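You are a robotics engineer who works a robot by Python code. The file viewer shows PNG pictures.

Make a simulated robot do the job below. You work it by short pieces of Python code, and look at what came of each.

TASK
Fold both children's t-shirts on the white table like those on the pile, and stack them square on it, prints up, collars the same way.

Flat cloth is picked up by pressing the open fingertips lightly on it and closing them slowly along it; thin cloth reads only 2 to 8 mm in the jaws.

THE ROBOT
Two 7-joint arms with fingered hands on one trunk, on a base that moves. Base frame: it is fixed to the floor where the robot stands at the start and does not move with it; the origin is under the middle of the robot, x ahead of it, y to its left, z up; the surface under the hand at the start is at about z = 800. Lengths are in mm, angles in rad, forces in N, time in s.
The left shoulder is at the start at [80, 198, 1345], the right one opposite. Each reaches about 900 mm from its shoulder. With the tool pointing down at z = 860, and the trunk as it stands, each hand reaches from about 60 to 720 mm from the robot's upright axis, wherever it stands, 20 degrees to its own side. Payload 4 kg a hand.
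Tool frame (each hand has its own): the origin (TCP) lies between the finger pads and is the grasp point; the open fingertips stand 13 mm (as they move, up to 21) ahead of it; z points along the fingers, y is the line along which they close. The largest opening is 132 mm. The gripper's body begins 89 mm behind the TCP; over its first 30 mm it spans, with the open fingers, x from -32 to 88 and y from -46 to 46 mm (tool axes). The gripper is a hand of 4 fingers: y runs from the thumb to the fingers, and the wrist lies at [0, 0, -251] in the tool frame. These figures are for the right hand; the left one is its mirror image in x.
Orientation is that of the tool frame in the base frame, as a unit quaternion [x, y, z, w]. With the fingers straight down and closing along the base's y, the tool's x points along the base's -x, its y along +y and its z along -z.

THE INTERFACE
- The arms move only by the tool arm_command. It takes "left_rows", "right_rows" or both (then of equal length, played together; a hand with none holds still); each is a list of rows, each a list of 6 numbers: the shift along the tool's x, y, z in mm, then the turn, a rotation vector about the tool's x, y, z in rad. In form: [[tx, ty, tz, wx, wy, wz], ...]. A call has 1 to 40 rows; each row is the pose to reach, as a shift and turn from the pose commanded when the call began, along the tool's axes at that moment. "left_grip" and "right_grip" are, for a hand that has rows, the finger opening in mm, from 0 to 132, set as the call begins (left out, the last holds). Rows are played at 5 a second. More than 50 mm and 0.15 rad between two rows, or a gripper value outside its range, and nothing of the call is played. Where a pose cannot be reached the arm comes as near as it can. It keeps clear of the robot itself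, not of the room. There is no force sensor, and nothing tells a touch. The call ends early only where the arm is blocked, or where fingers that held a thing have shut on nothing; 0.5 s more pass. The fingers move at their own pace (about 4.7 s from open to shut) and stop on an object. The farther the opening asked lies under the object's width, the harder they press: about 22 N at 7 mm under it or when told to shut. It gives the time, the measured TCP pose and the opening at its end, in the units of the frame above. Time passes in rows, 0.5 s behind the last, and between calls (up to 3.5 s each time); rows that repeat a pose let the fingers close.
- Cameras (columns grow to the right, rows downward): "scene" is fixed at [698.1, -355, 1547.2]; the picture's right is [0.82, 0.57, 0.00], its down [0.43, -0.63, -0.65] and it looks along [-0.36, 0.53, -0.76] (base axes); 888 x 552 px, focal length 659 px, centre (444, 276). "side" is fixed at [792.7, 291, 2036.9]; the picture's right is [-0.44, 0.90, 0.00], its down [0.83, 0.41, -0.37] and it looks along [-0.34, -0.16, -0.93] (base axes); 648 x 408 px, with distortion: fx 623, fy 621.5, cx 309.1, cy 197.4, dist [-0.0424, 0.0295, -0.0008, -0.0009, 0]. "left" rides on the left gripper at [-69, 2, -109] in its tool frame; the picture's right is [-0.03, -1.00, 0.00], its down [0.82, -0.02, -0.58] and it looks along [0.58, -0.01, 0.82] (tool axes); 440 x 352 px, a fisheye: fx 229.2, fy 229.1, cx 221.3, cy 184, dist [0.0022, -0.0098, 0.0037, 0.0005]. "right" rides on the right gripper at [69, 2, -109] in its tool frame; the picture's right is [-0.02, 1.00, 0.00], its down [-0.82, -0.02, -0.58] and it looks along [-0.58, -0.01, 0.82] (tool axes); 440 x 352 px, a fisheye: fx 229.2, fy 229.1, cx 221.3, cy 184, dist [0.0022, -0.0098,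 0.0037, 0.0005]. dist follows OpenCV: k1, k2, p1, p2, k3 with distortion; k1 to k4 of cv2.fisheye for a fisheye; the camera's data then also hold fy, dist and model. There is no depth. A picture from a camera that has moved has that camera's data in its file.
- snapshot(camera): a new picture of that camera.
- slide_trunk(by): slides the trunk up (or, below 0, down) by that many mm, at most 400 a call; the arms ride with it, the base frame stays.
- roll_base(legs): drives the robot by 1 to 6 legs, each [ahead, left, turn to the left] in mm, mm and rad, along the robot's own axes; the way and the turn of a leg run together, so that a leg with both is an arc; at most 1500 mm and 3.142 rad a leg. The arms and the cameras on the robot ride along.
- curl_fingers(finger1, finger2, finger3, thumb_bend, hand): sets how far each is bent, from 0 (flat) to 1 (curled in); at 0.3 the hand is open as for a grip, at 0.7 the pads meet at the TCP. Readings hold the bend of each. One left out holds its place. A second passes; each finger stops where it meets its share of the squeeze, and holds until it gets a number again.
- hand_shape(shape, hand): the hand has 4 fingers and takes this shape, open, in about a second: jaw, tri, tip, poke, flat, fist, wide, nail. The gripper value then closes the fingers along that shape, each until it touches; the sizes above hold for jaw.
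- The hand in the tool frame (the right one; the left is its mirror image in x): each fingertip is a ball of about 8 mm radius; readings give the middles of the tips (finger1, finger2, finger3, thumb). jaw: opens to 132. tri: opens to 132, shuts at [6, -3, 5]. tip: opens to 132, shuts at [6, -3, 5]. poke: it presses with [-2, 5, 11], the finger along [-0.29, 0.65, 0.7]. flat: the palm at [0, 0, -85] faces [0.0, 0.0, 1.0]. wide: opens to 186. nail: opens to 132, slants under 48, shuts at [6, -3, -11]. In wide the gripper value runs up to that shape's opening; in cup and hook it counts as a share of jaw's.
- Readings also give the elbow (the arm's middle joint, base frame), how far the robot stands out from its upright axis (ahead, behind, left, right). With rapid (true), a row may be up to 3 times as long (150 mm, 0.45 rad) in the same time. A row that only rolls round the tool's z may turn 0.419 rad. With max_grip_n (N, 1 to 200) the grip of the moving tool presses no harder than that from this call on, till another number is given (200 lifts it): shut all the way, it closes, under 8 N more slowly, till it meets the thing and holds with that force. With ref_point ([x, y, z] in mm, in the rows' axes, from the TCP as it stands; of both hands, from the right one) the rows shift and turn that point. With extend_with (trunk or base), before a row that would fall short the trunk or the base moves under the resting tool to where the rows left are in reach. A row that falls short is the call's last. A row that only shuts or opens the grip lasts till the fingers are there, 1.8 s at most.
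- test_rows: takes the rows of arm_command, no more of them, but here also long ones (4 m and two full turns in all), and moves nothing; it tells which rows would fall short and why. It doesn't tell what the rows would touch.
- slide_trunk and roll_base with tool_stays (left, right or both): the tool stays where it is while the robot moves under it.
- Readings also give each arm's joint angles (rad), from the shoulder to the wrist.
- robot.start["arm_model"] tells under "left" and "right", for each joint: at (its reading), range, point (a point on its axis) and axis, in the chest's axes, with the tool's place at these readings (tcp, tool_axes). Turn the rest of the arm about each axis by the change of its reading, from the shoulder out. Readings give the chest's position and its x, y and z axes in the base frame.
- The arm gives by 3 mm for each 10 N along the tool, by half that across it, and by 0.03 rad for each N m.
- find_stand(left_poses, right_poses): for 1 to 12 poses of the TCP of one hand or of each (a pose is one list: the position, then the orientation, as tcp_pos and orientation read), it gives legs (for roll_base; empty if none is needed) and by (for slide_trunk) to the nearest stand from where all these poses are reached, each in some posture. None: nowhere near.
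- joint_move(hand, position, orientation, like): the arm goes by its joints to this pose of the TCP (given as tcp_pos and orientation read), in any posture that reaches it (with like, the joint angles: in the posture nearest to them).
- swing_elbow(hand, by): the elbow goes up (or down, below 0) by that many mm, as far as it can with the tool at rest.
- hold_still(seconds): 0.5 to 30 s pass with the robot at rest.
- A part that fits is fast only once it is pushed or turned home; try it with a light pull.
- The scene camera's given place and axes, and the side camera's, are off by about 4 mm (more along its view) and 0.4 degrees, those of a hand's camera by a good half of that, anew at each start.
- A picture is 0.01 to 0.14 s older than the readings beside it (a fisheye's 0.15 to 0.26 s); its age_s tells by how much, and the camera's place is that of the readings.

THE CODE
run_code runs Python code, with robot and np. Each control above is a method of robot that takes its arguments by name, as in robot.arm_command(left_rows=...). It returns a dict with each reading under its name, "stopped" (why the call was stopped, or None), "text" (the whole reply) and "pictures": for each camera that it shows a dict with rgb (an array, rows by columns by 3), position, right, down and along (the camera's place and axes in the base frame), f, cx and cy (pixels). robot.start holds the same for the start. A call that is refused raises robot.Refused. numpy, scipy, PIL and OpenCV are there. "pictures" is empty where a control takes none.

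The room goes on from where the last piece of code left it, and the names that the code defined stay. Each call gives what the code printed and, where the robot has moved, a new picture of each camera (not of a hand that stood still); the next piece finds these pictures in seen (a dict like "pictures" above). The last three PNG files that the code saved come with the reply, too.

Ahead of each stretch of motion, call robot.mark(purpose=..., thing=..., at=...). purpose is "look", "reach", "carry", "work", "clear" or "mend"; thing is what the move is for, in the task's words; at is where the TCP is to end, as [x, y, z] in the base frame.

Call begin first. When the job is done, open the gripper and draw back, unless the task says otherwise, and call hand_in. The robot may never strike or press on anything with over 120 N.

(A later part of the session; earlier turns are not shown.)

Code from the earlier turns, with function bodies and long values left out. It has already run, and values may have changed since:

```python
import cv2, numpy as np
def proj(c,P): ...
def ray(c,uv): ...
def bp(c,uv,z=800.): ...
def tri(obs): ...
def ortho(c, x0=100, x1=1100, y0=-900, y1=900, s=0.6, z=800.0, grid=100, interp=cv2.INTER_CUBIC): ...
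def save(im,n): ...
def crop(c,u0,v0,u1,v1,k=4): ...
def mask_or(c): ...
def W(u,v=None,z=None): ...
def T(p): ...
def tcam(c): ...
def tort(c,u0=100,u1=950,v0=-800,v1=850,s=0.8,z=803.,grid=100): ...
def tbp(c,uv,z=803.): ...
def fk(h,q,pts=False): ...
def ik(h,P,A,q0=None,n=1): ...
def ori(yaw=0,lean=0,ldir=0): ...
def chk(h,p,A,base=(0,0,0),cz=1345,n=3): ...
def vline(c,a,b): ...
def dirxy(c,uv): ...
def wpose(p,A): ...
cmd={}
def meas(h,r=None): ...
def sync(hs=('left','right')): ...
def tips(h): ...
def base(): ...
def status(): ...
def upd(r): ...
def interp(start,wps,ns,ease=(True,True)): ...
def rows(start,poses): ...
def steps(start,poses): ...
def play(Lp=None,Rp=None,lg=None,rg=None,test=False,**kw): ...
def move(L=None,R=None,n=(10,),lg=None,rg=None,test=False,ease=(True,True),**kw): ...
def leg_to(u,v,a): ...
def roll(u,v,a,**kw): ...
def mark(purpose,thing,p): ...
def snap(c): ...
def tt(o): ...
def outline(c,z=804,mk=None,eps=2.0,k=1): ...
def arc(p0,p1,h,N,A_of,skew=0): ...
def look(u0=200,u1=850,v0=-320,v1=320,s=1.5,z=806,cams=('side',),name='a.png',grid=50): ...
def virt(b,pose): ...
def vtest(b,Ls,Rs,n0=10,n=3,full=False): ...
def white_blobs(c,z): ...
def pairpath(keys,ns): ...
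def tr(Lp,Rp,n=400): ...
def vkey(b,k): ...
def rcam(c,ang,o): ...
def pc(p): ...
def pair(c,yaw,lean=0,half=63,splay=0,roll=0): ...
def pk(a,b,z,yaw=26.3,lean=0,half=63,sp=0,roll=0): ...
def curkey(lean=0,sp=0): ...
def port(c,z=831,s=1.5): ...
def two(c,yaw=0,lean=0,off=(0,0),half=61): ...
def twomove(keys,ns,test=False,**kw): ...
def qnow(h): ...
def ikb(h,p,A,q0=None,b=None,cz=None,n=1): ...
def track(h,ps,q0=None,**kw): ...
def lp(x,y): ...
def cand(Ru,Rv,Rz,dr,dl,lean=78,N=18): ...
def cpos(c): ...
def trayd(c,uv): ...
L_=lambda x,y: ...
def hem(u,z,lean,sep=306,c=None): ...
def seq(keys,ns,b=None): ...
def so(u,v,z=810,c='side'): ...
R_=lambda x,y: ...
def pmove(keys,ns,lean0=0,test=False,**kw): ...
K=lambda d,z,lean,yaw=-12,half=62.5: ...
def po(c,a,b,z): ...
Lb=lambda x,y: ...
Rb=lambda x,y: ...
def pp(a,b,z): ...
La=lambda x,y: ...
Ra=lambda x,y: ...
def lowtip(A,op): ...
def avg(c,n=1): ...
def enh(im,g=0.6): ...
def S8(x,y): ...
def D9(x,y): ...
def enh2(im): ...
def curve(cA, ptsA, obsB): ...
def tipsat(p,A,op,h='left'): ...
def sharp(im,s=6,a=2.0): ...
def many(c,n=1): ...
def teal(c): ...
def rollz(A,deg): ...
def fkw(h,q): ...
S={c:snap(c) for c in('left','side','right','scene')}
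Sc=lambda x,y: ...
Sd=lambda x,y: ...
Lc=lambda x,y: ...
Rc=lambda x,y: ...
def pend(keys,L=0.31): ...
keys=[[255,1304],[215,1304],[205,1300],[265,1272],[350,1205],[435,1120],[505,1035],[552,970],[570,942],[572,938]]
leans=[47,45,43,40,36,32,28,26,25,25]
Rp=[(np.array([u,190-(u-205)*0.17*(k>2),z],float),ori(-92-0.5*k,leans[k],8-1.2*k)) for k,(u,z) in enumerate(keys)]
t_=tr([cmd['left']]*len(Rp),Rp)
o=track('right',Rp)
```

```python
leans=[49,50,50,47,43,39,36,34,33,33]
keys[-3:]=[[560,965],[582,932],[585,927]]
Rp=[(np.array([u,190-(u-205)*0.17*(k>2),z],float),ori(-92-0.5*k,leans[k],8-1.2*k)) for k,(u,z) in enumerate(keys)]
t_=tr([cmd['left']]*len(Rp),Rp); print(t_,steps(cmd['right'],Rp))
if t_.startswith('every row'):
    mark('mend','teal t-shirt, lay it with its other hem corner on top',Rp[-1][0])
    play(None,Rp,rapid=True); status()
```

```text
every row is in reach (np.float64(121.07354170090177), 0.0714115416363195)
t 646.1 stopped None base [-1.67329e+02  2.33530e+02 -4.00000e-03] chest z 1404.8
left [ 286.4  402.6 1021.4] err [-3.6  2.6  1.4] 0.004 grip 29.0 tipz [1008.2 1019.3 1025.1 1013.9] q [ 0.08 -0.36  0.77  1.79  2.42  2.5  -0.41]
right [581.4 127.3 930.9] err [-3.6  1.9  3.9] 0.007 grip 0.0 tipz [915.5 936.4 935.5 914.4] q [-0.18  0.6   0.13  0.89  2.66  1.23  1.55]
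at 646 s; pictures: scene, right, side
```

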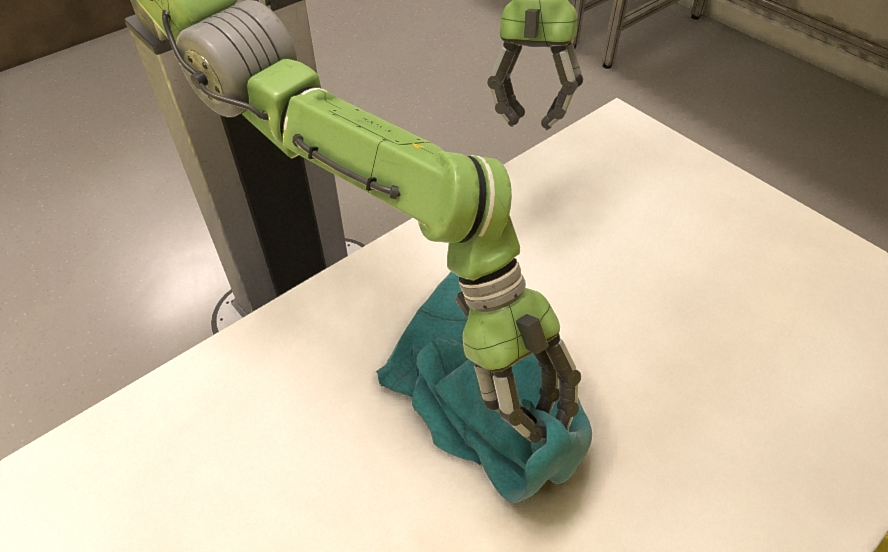

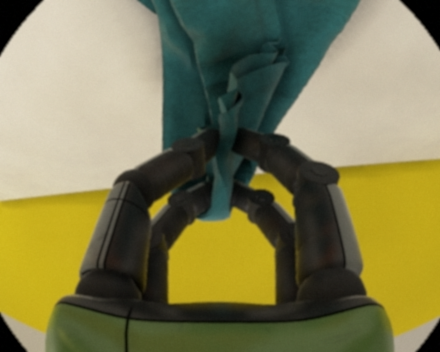

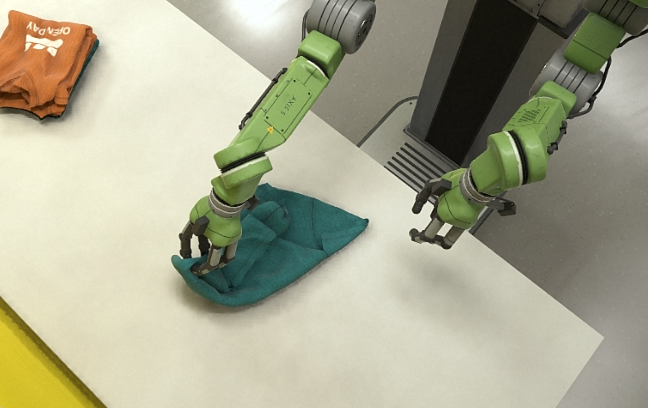

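```python
status()
S={c:snap(c) for c in('left','side','right','scene')}
save(enh(np.hstack([crop(S['left'],0,0,440,352,2)[::-1,::-1],crop(S['right'],0,0,440,352,2)[::-1,::-1]])),'a.png')
save(sharp(enh(crop(S['scene'],360,250,620,520,4)),4,1.0),'b.png')
save(sharp(enh(crop(S['side'],160,160,380,320,6)),6,1.0),'c.png')
```

```text
t 646.1 stopped None base [-1.67329e+02  2.33530e+02 -4.00000e-03] chest z 1404.8
left [ 286.4  402.6 1021.4] err [-3.6  2.6  1.4] 0.004 grip 29.0 tipz [1008.2 1019.3 1025.1 1013.9] q [ 0.08 -0.36  0.77  1.79  2.42  2.5  -0.41]
right [581.4 127.3 930.9] err [-3.6  1.9  3.9] 0.007 grip 0.0 tipz [915.5 936.4 935.5 914.4] q [-0.18  0.6   0.13  0.89  2.66  1.23  1.55]
at 647 s; pictures: a.png, b.png, c.png
```

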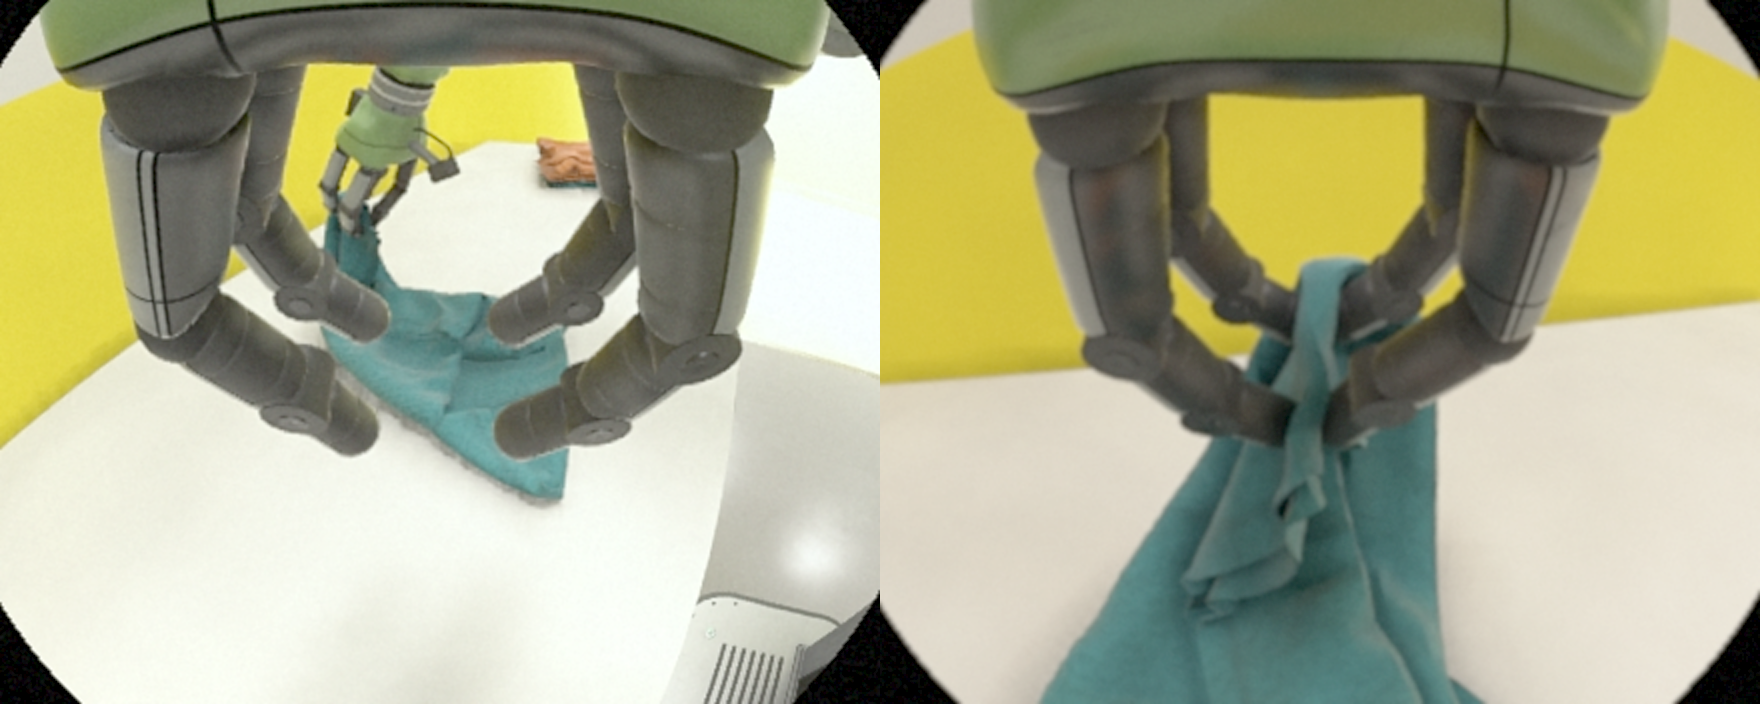

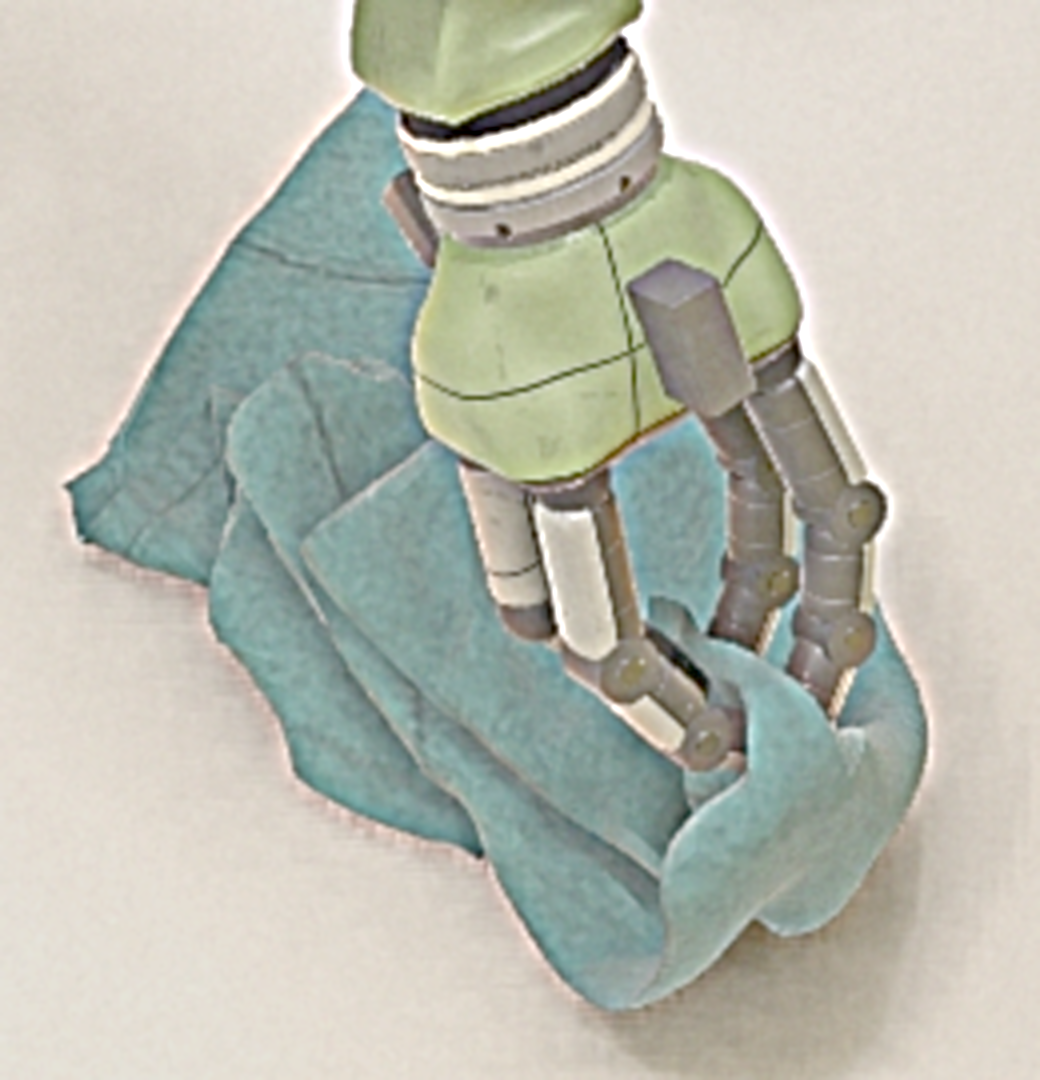

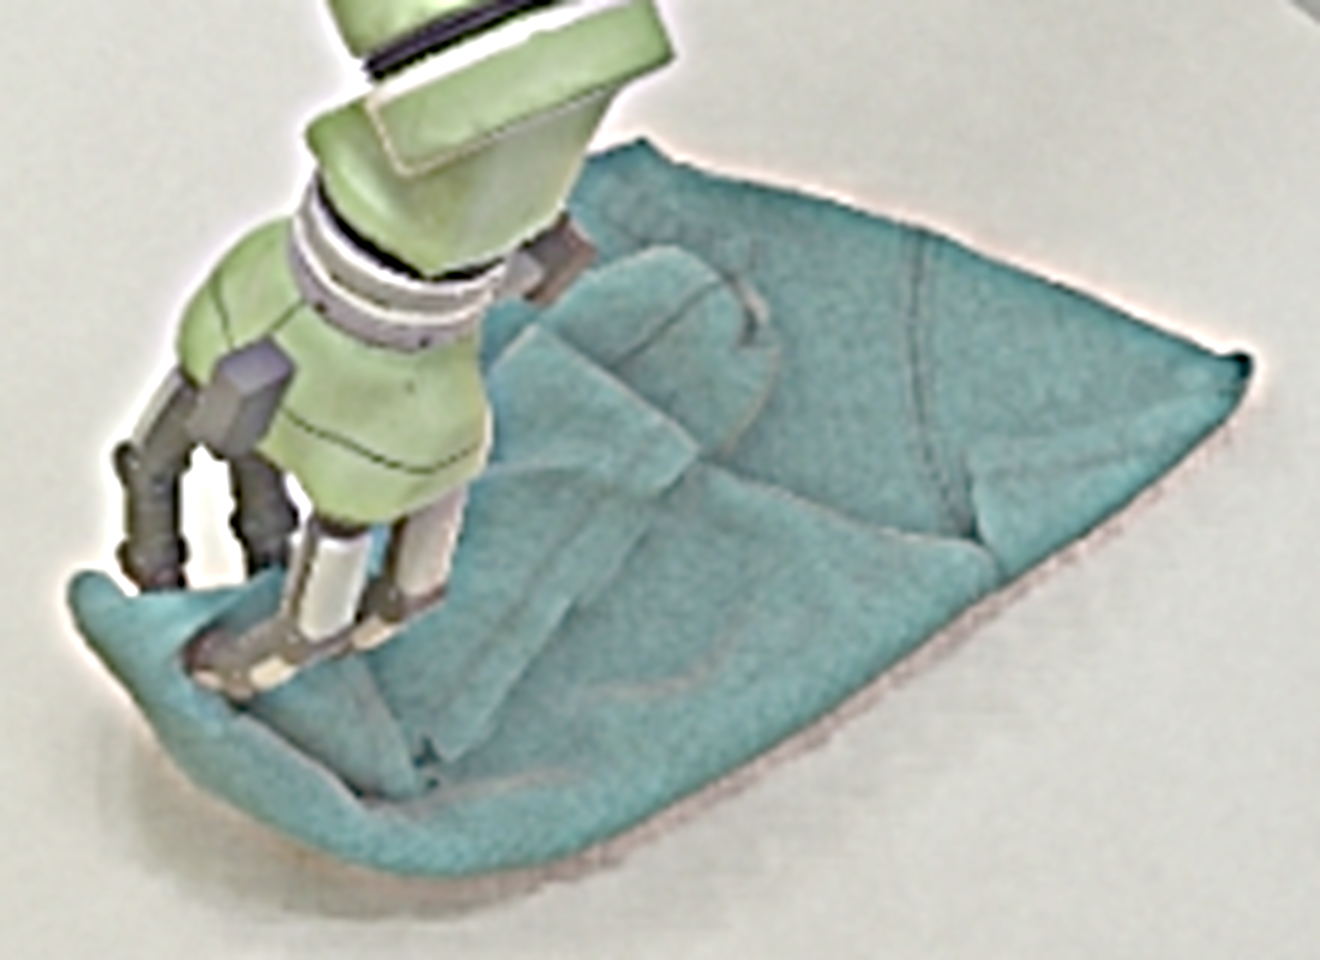

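```python
Sc=lambda x,y:(S['scene'],(360+(x+.5)/4-.5,250+(y+.5)/4-.5)); Sd=lambda x,y:(S['side'],(160+(x+.5)/6-.5,160+(y+.5)/6-.5))
Lc=lambda x,y:(S['left'],(440-(x+.5)/2-.5,352-(y+.5)/2-.5)); Rc=lambda x,y:(S['right'],(440-(x-880+.5)/2-.5,352-(y+.5)/2-.5))
print('pleat',tt([Sc(305,545),Sd(535,328)]),'corner',tt([Sd(695,450),Lc(462,335)]),'tail',tt([Sd(1248,365),Lc(562,498)]),'neck',tt([Sd(642,143),Sc(68,487)]))
save(enh(np.ascontiguousarray(crop(S['left'],140,90,290,260,7)[::-1,::-1])),'a.png')
save(enh(tort(S['side'],200,700,-50,350,2.4,830,50)),'b.png')
```

```text
pleat (array([439.4, 101.7, 842.6]), [array([-1.5, -1.1]), array([-0.4,  1. ])]) corner (array([430. , 166.8, 827.6]), [array([-0. , -0.4]), array([ 0.4, -0.2])]) tail (array([273.2, 285.4, 799.3]), [array([ 0. , -0.1]), array([ 0.1, -0. ])]) neck (array([354.9,  70.5, 805.7]), [array([-0.3,  1.1]), array([-1.6, -1.1])])
at 647 s; pictures: a.png, b.png
```

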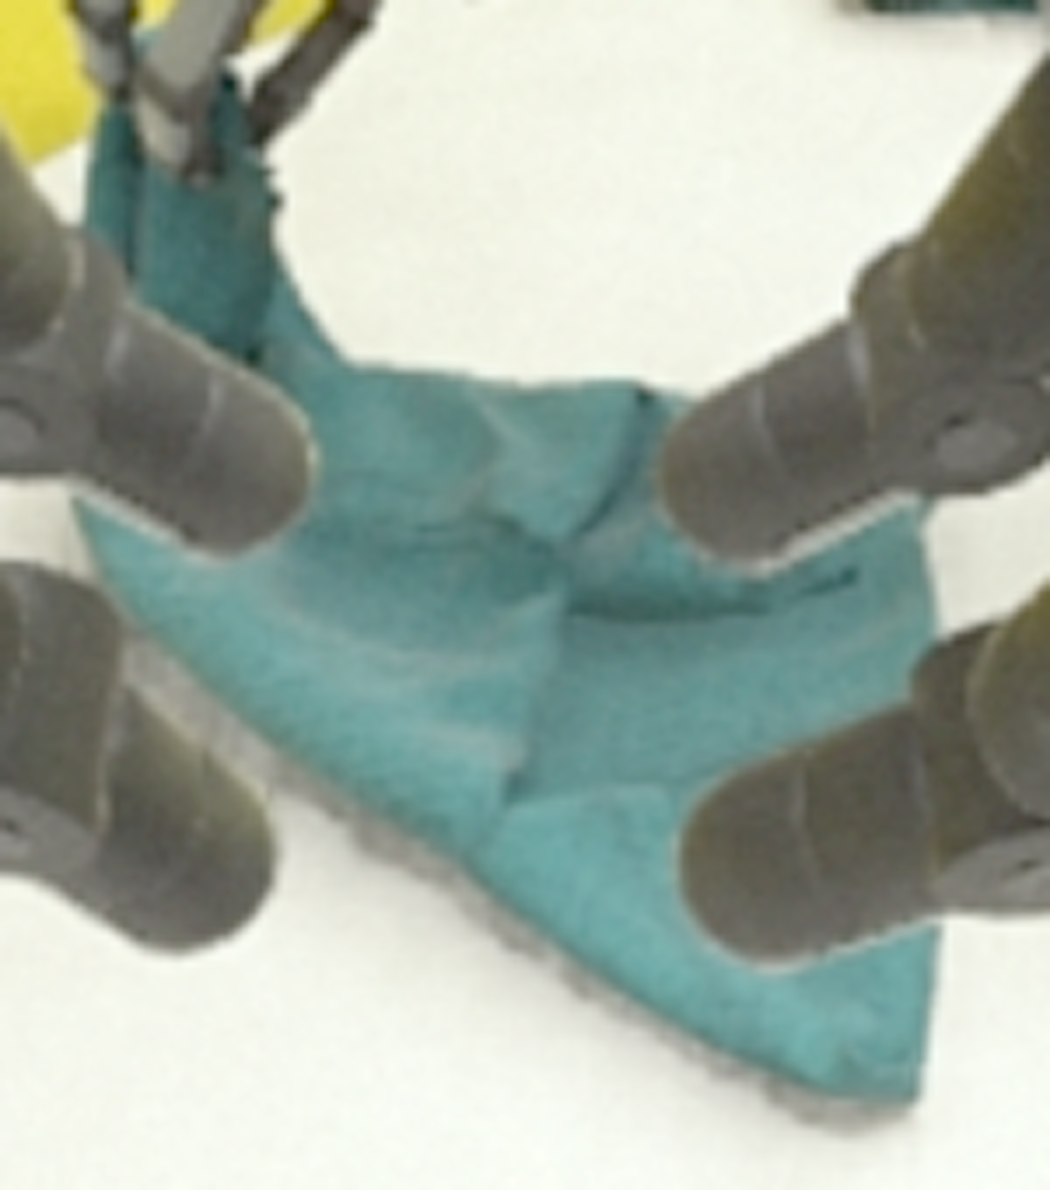

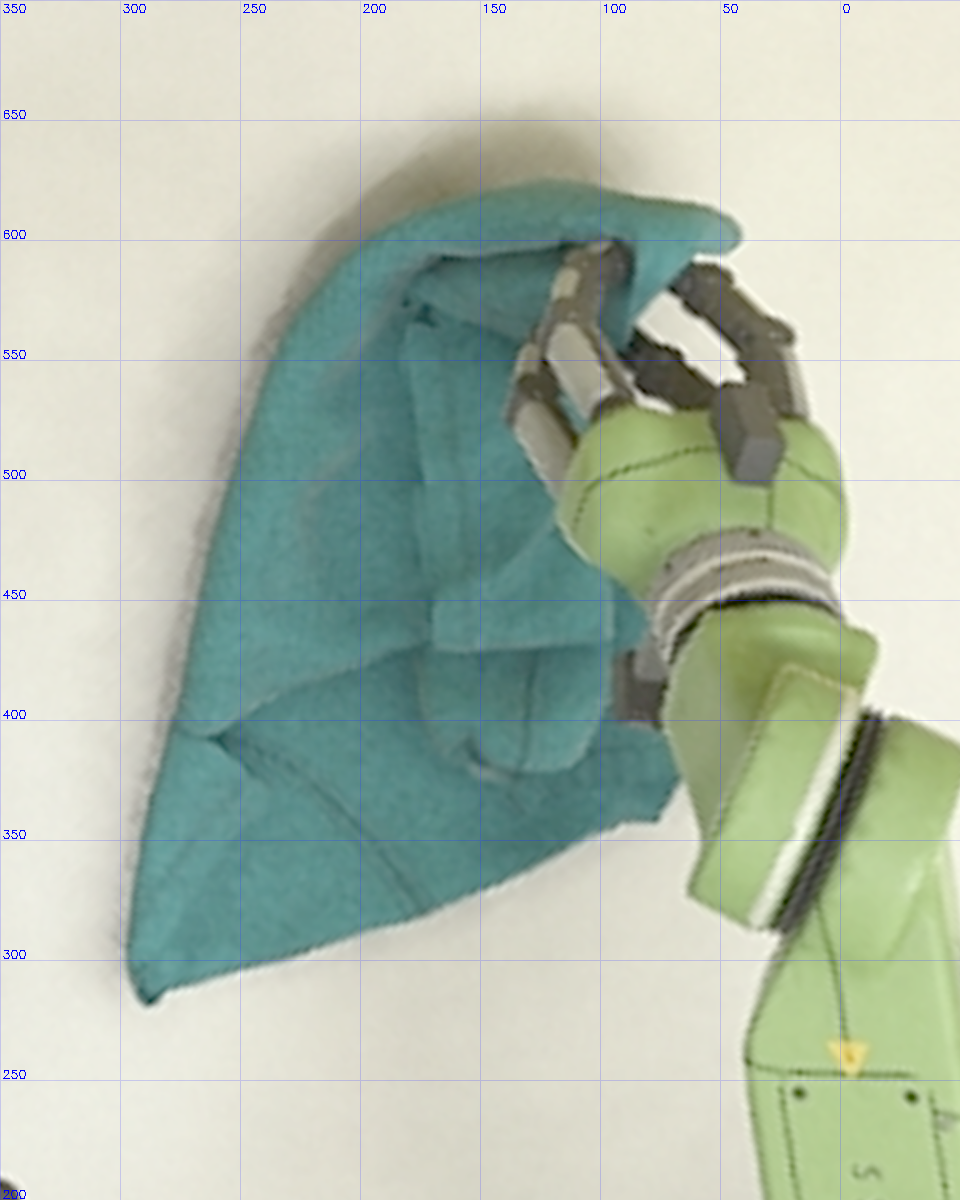

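```python
mark('reach','teal t-shirt, its other hem corner',(452,158,880))
roll(-70,140,0,tool_stays='right'); status()
R1=[((605,85,915),ori(-58,42,55))]
AL=ori(85,10,-30)
L1=[((440,175,900),AL)]
for n in(14,):
    Rp=interp(cmd['right'],[R1[0],R1[0]],(10,4)); Lp=interp(cmd['left'],[((400,265,1000),ori(55,15,-35)),L1[0]],(6,8))
    print(tr(Lp,Rp),steps(cmd['left'],Lp),steps(cmd['right'],Rp))
for h,ps in(('left',Lp),('right',Rp)):
    o=track(h,ps); print(h,round(max(x[0] for x in o),1),o[-1][1].round(2),(fk(h,o[-1][1],True)[2]+[base()[0],base()[1],1404]).round()[3:6].tolist())
```

```text
t 650.0 stopped None base [-6.83440e+01  1.43111e+02  1.00000e-03] chest z 1404.8
left [ 383.9  310.9 1021.1] err [0. 0. 0.] 0.0 grip 29.0 tipz [1008.  1019.  1024.7 1013.6] q [ 0.08 -0.36  0.77  1.78  2.42  2.5  -0.41]
right [581.8 126.6 930.8] err [0. 0. 0.] 0.0 grip 0.0 tipz [915.4 936.3 935.4 914.3] q [-0.4   0.28  0.27  1.21  2.46  1.47  1.68]
right hand would fall short: row 5, 6, 7, 8, 9, 10, 11, 12, 13, 14 (row 5: joint 5 at its end (1 is at the shoulder); short by 6.0 mm and 0.105 rad (np.float64(23.175709104149433), 0.08942308852043143) (np.float64(7.142544067679289), 0.1124428179400197)
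left 0.0 [-0.35  0.1   0.29  1.46  2.47  2.07  1.14] [[118.0, 301.0, 1096.0], [216.0, 265.0, 1089.0], [402.0, 196.0, 1147.0]]
right 67.3 [-0.15  0.59 -0.21  1.41  2.86  1.64  0.73] [[199.0, -25.0, 1123.0], [301.0, -10.0, 1109.0], [501.0, 21.0, 1155.0]]
at 650 s; pictures: scene, left, side
```

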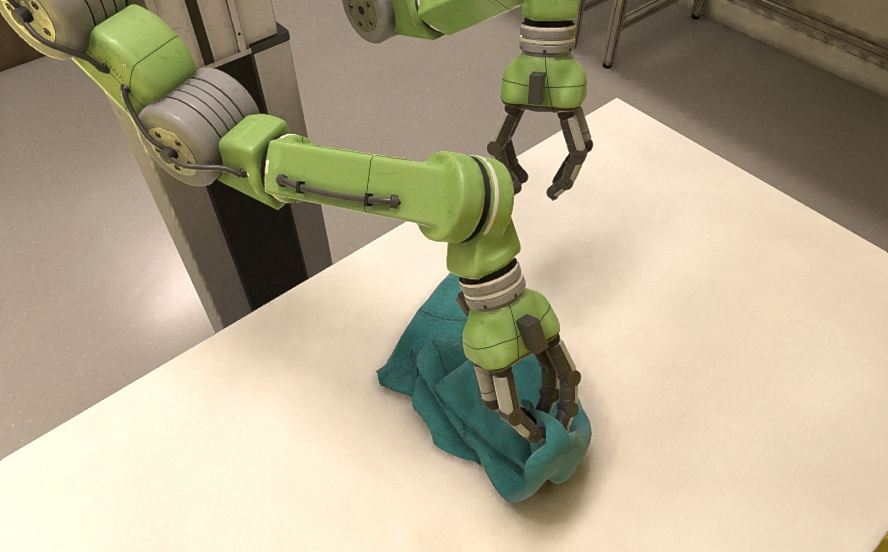

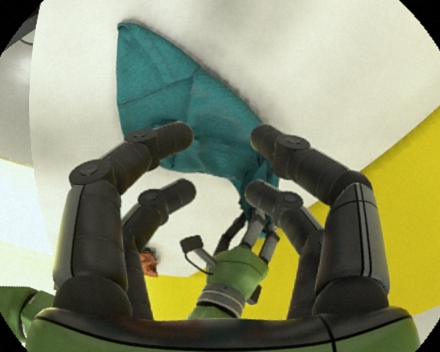

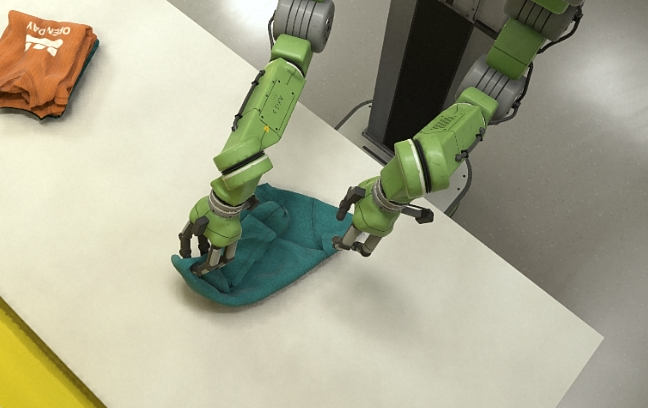

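```python
for R1 in [((610,60,912),ori(-72,30,32)),((612,50,910),ori(-75,28,26)),((612,45,910),ori(-78,27,20))]:
    Rp=interp(cmd['right'],[R1,R1],(9,5))
    t_=tr(Lp,Rp); o=track('right',Rp); print(t_,o[-1][1].round(2),(fk('right',o[-1][1],True)[2]+[base()[0],base()[1],1404]).round()[3:6].tolist())
    if t_.startswith('every row'): break
if t_.startswith('every row'):
    mark('reach','teal t-shirt, its other hem corner',L1[0][0]); play(Lp,Rp); status()
```

```text
right hand would fall short: row 7, 8, 9, 10, 11, 12, 13, 14 (row 7: joint 5 at its end (1 is at the shoulder); short by 8.0 mm and 0.052 rad [-0.13  0.59 -0.21  1.35  2.86  1.52  0.94] [[198.0, -31.0, 1122.0], [300.0, -18.0, 1103.0], [503.0, 8.0, 1136.0]]
right hand would fall short: row 8 (row 8: joint 5 at its end (1 is at the shoulder); short by 4.0 mm and 0.017 rad [-0.11  0.6  -0.21  1.33  2.86  1.5   0.97] [[201.0, -33.0, 1123.0], [302.0, -22.0, 1102.0], [506.0, 1.0, 1132.0]]
every row is in reach [-0.12  0.39  0.24  1.07  2.83  1.46  1.05] [[200.0, -32.0, 1133.0], [300.0, -19.0, 1109.0], [505.0, 5.0, 1133.0]]
t 653.4 stopped None base [-6.83440e+01  1.43111e+02  1.00000e-03] chest z 1404.8
left [439.9 173.7 899.9] err [-0.1 -1.3 -0.1] 0.005 grip 29.0 tipz [893.8 899.1 896.  890.8] q [-0.36  0.11  0.28  1.47  2.46  2.08  1.14]
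right [612.4  43.2 909.9] err [ 0.4 -1.8 -0.1] 0.004 grip 0.0 tipz [896.1 913.6 912.2 894.7] q [-0.12  0.38  0.24  1.07  2.83  1.46  1.05]
at 653 s; pictures: scene, right, left, side
```

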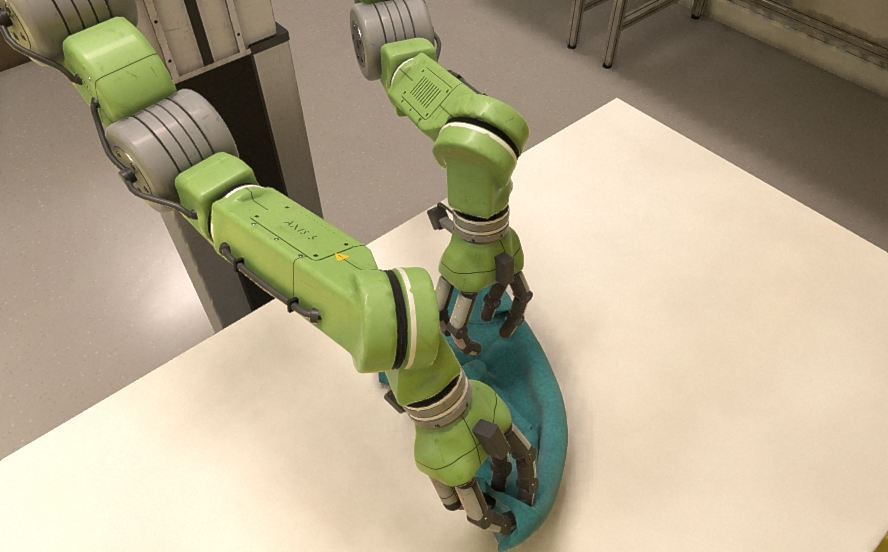

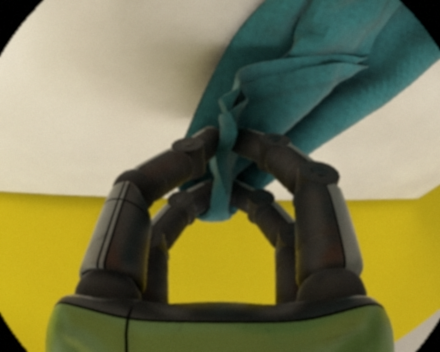

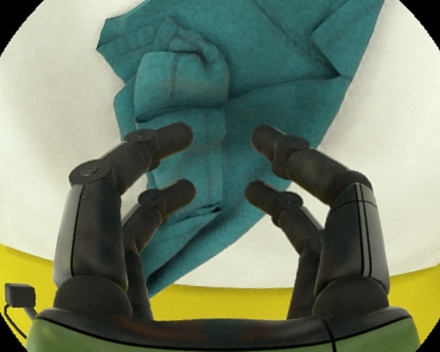

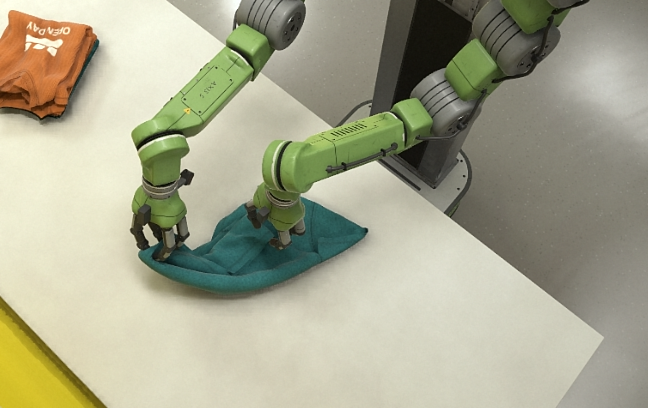

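```python
S0=S; S={c:snap(c) for c in('left','side','right','scene')}
save(sharp(enh(np.ascontiguousarray(crop(S['left'],110,20,310,260,5)[::-1,::-1])),5,0.6),'a.png')
save(np.hstack([enh(tort(S['left'],340,620,40,280,3,828,20)),enh(tort(S['side'],340,620,40,280,3,828,20))]),'b.png')
```

```text
at 654 s; pictures: a.png, b.png
```

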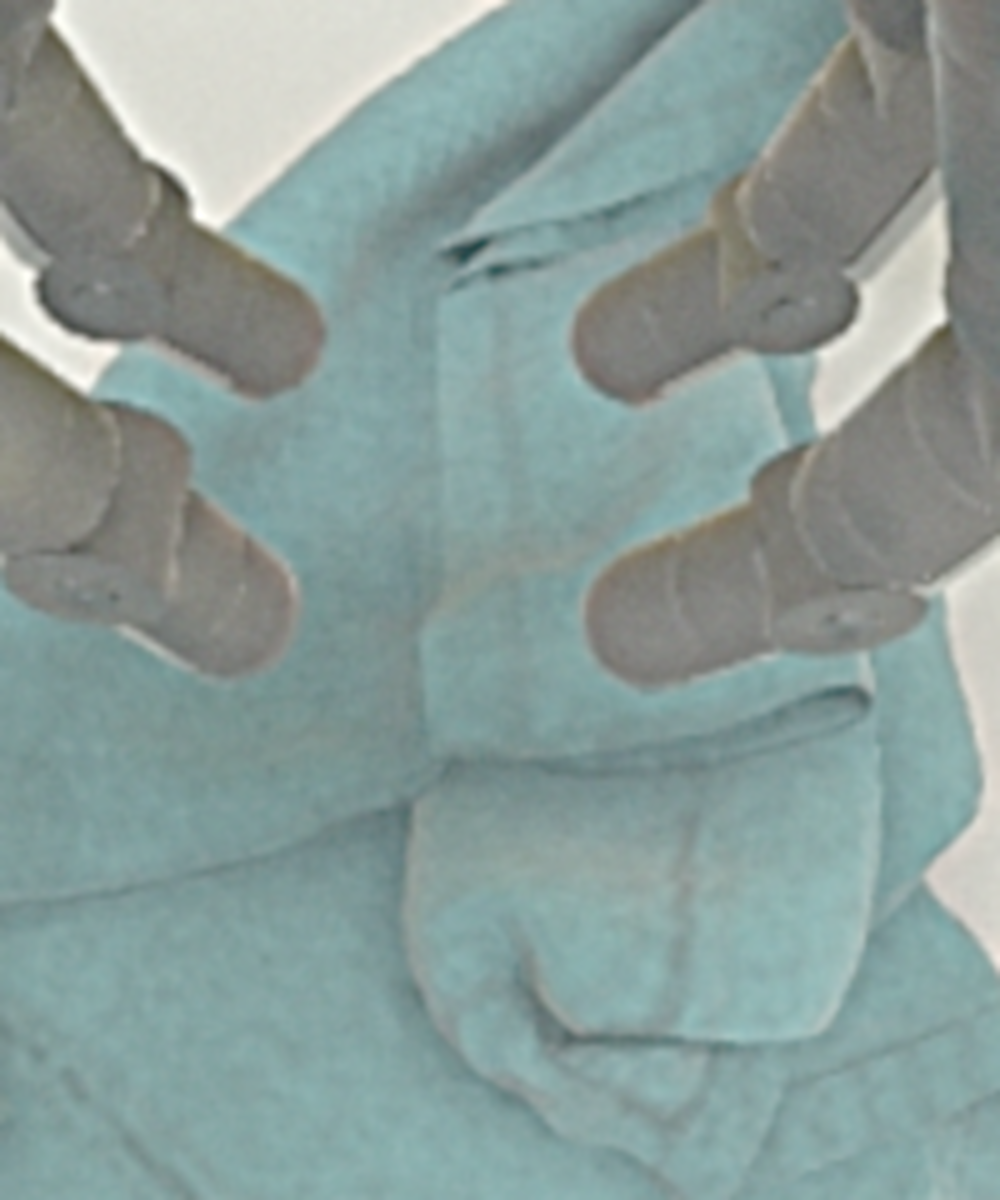

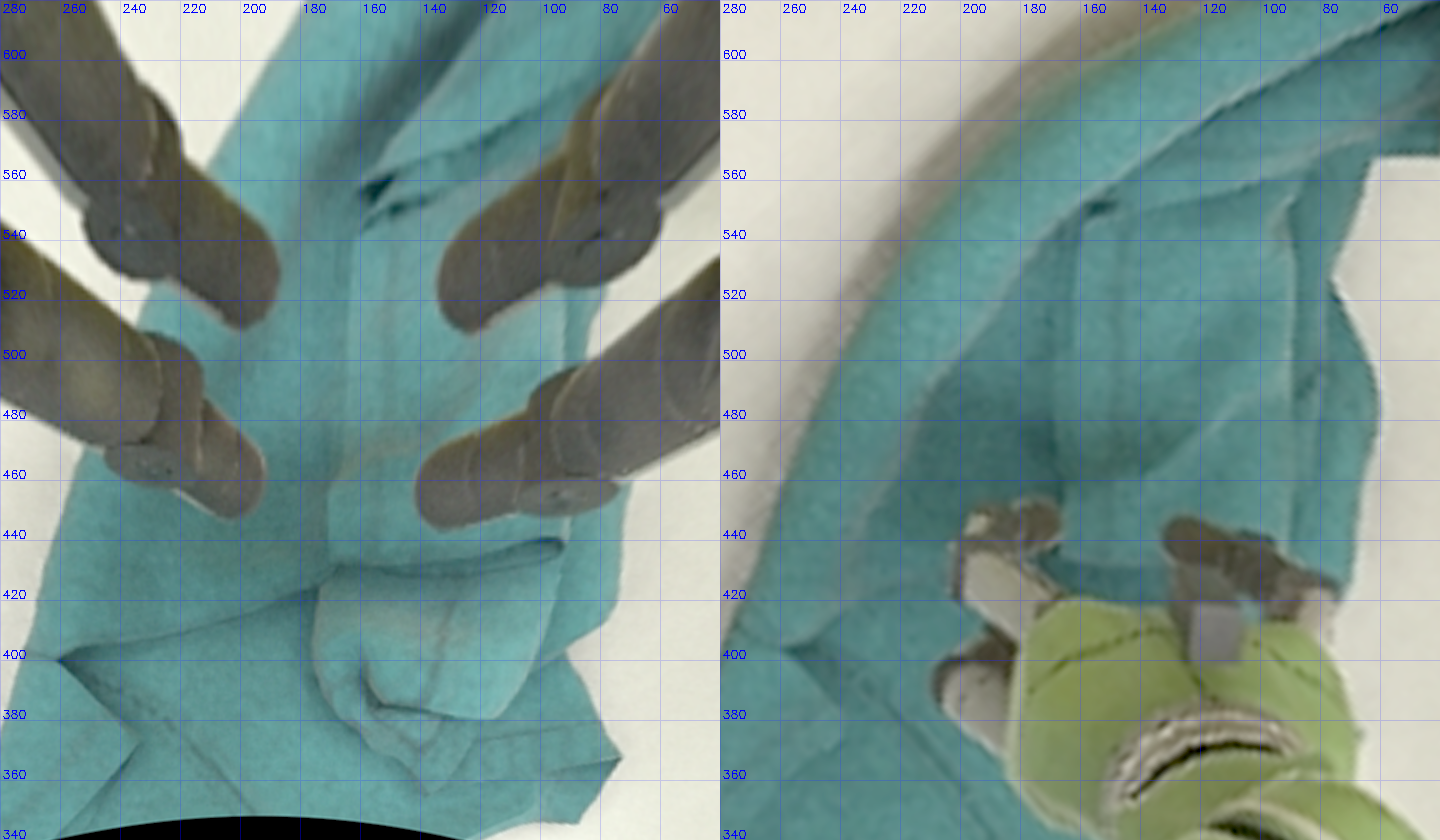

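```python
AL=ori(88,6,-75); G=np.array([460,146,830.])
print(tipsat(G,AL,26).round(1))
Lp=interp(cmd['left'],[(G+[-2,4,26],AL),(G,AL)],(4,4))
t_=tr(Lp,[cmd['right']]*len(Lp)); print(t_)
if t_.startswith('every row'):
    mark('reach','teal t-shirt, its other hem corner',G); play(Lp,None,lg=26); status()
    c=snap('left'); save(sharp(enh(np.ascontiguousarray(crop(c,110,20,330,260,5)[::-1,::-1])),5,0.6),'a.png')
```

```text
[[477.4 124.  827.7]
 [441.4 125.2 826.6]
 [442.9 167.  822.4]
 [478.9 165.8 823.5]]
every row is in reach
t 655.6 stopped None base [-6.83440e+01  1.43111e+02  1.00000e-03] chest z 1404.8
left [460.3 144.7 830.2] err [ 0.3 -1.3  0.2] 0.002 grip 26.4 tipz [826.3 828.1 824.6 822.5] q [-0.37  0.38  0.09  1.11  2.65  1.83  1.32]
right [612.5  43.1 909.9] err [ 0.5 -1.9 -0.1] 0.004 grip 0.0 tipz [896.1 913.6 912.2 894.7] q [-0.12  0.38  0.24  1.07  2.83  1.46  1.05]
at 656 s; pictures: scene, left, side, a.png
```

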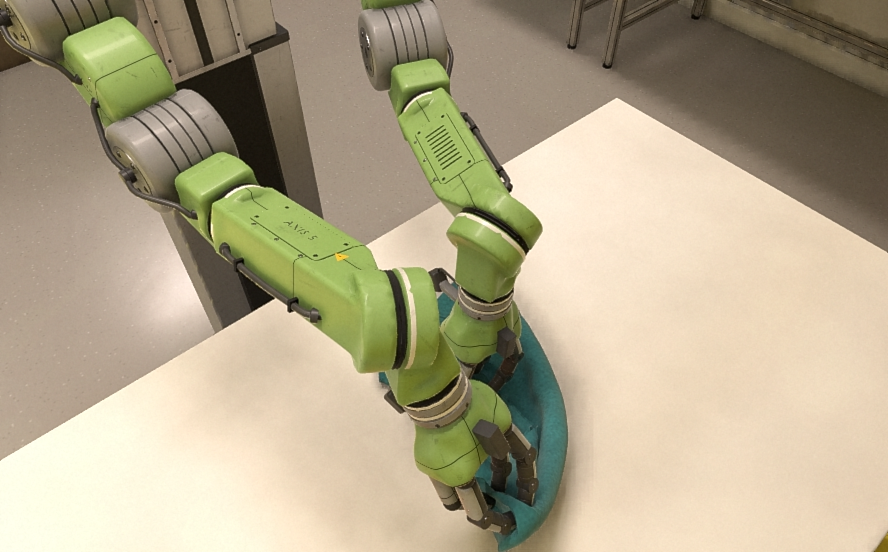

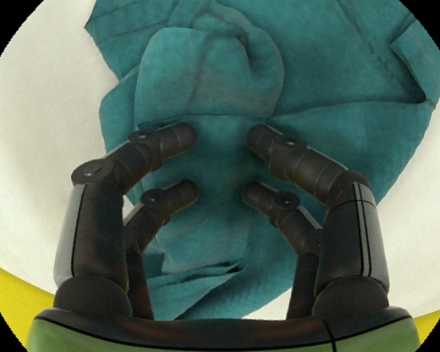

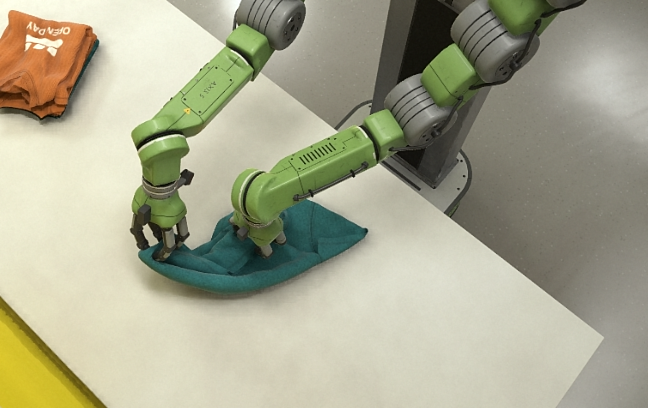

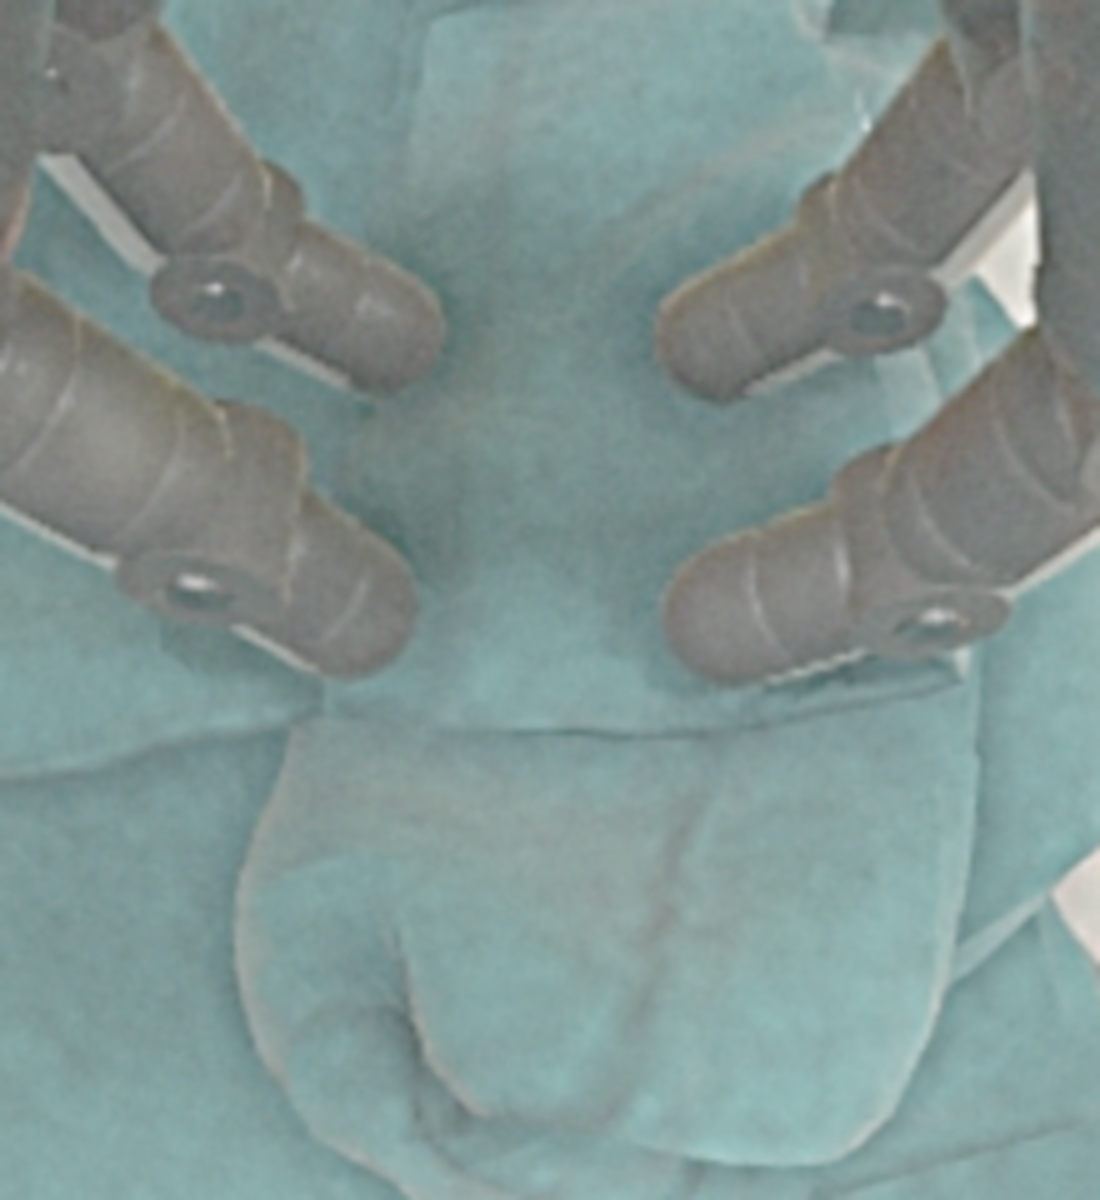

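```python
Lp=[(G+np.array([0,-11*min(1,(k+1)/5),-min(3,1.5*(k+1))]),AL) for k in range(7)]
mark('work','teal t-shirt, pinch its other hem corner',Lp[-1][0]); play(Lp,None,lg=0); status()
c=snap('left'); save(sharp(enh(np.ascontiguousarray(crop(c,110,20,330,260,5)[::-1,::-1])),5,0.6),'a.png')
```

```text
t 657.6 stopped None base [-6.83440e+01  1.43111e+02  1.00000e-03] chest z 1404.8
left [461.1 133.8 828.6] err [ 1.1 -1.2  1.6] 0.003 grip 0.0 tipz [823.1 821.8 821.4 821. ] q [-0.39  0.4   0.08  1.09  2.66  1.81  1.36]
right [612.3  43.3 910. ] err [ 0.3 -1.7  0. ] 0.004 grip 0.0 tipz [896.2 913.7 912.3 894.8] q [-0.12  0.38  0.24  1.07  2.83  1.46  1.05]
at 658 s; pictures: scene, left, side, a.png
```

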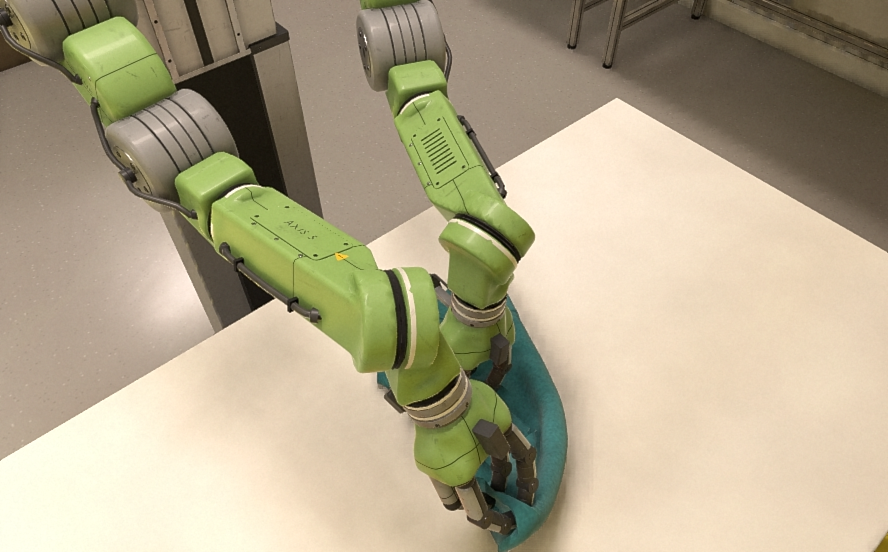

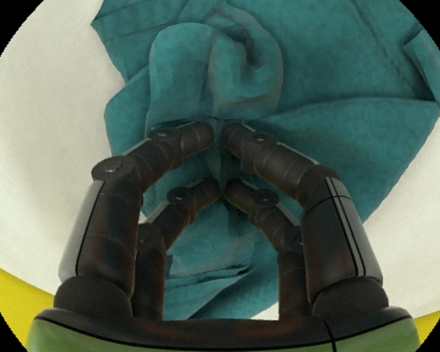

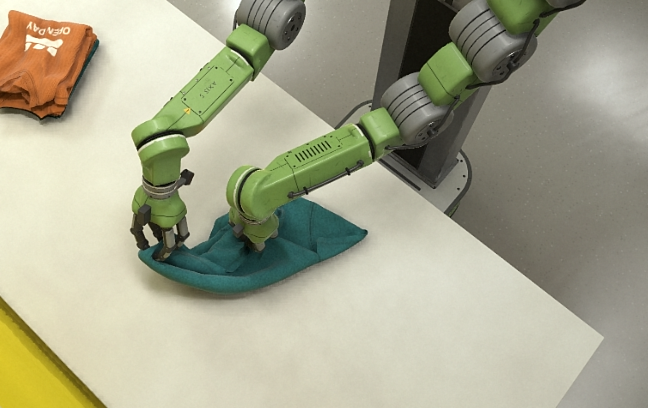

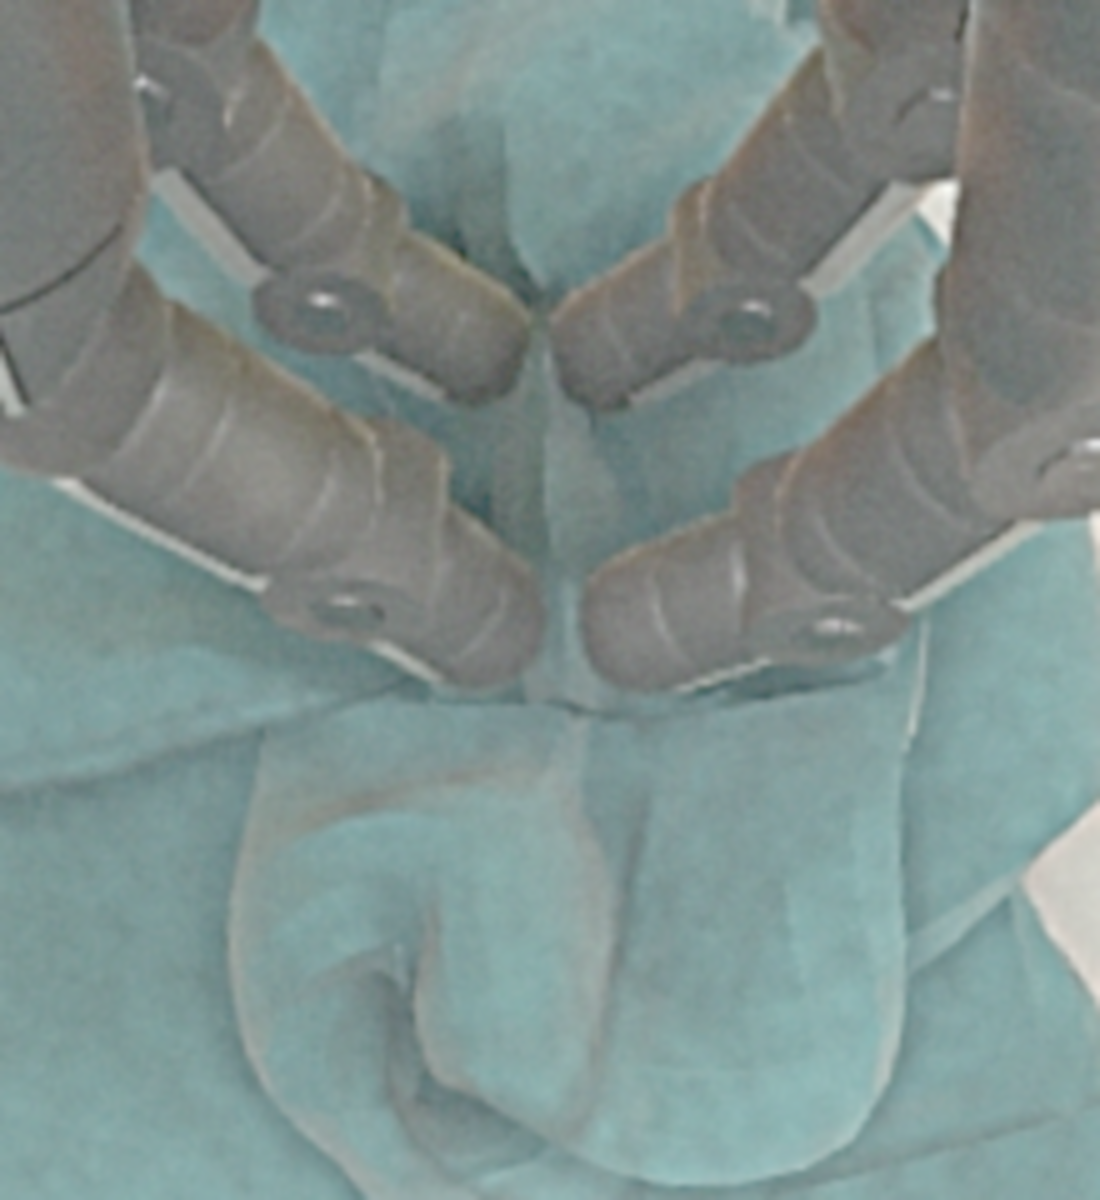

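```python
mark('work','teal t-shirt, lift its other hem corner',(466,180,900))
move(L=[((461,140,855),AL),((466,180,900),ori(78,10,-40))],n=(4,5)); status()
c=snap('left'); save(sharp(enh(np.ascontiguousarray(crop(c,80,0,380,280,4)[::-1,::-1])),4,0.6),'a.png')
save(sharp(enh(crop(snap('side'),120,160,380,320,5)),5,0.8),'c.png')
```

```text
t 660.0 stopped None base [-6.83440e+01  1.43111e+02  1.00000e-03] chest z 1404.8
left [466.6 179.1 900.4] err [ 0.6 -0.9  0.4] 0.004 grip 0.0 tipz [892.9 897.1 896.1 892. ] q [-0.31  0.2   0.27  1.37  2.52  2.05  0.99]
right [612.5  43.3 909.9] err [ 0.5 -1.7 -0.1] 0.004 grip 0.0 tipz [896.1 913.6 912.2 894.7] q [-0.12  0.38  0.24  1.07  2.83  1.46  1.05]
at 661 s; pictures: scene, left, side, a.png, c.png
```

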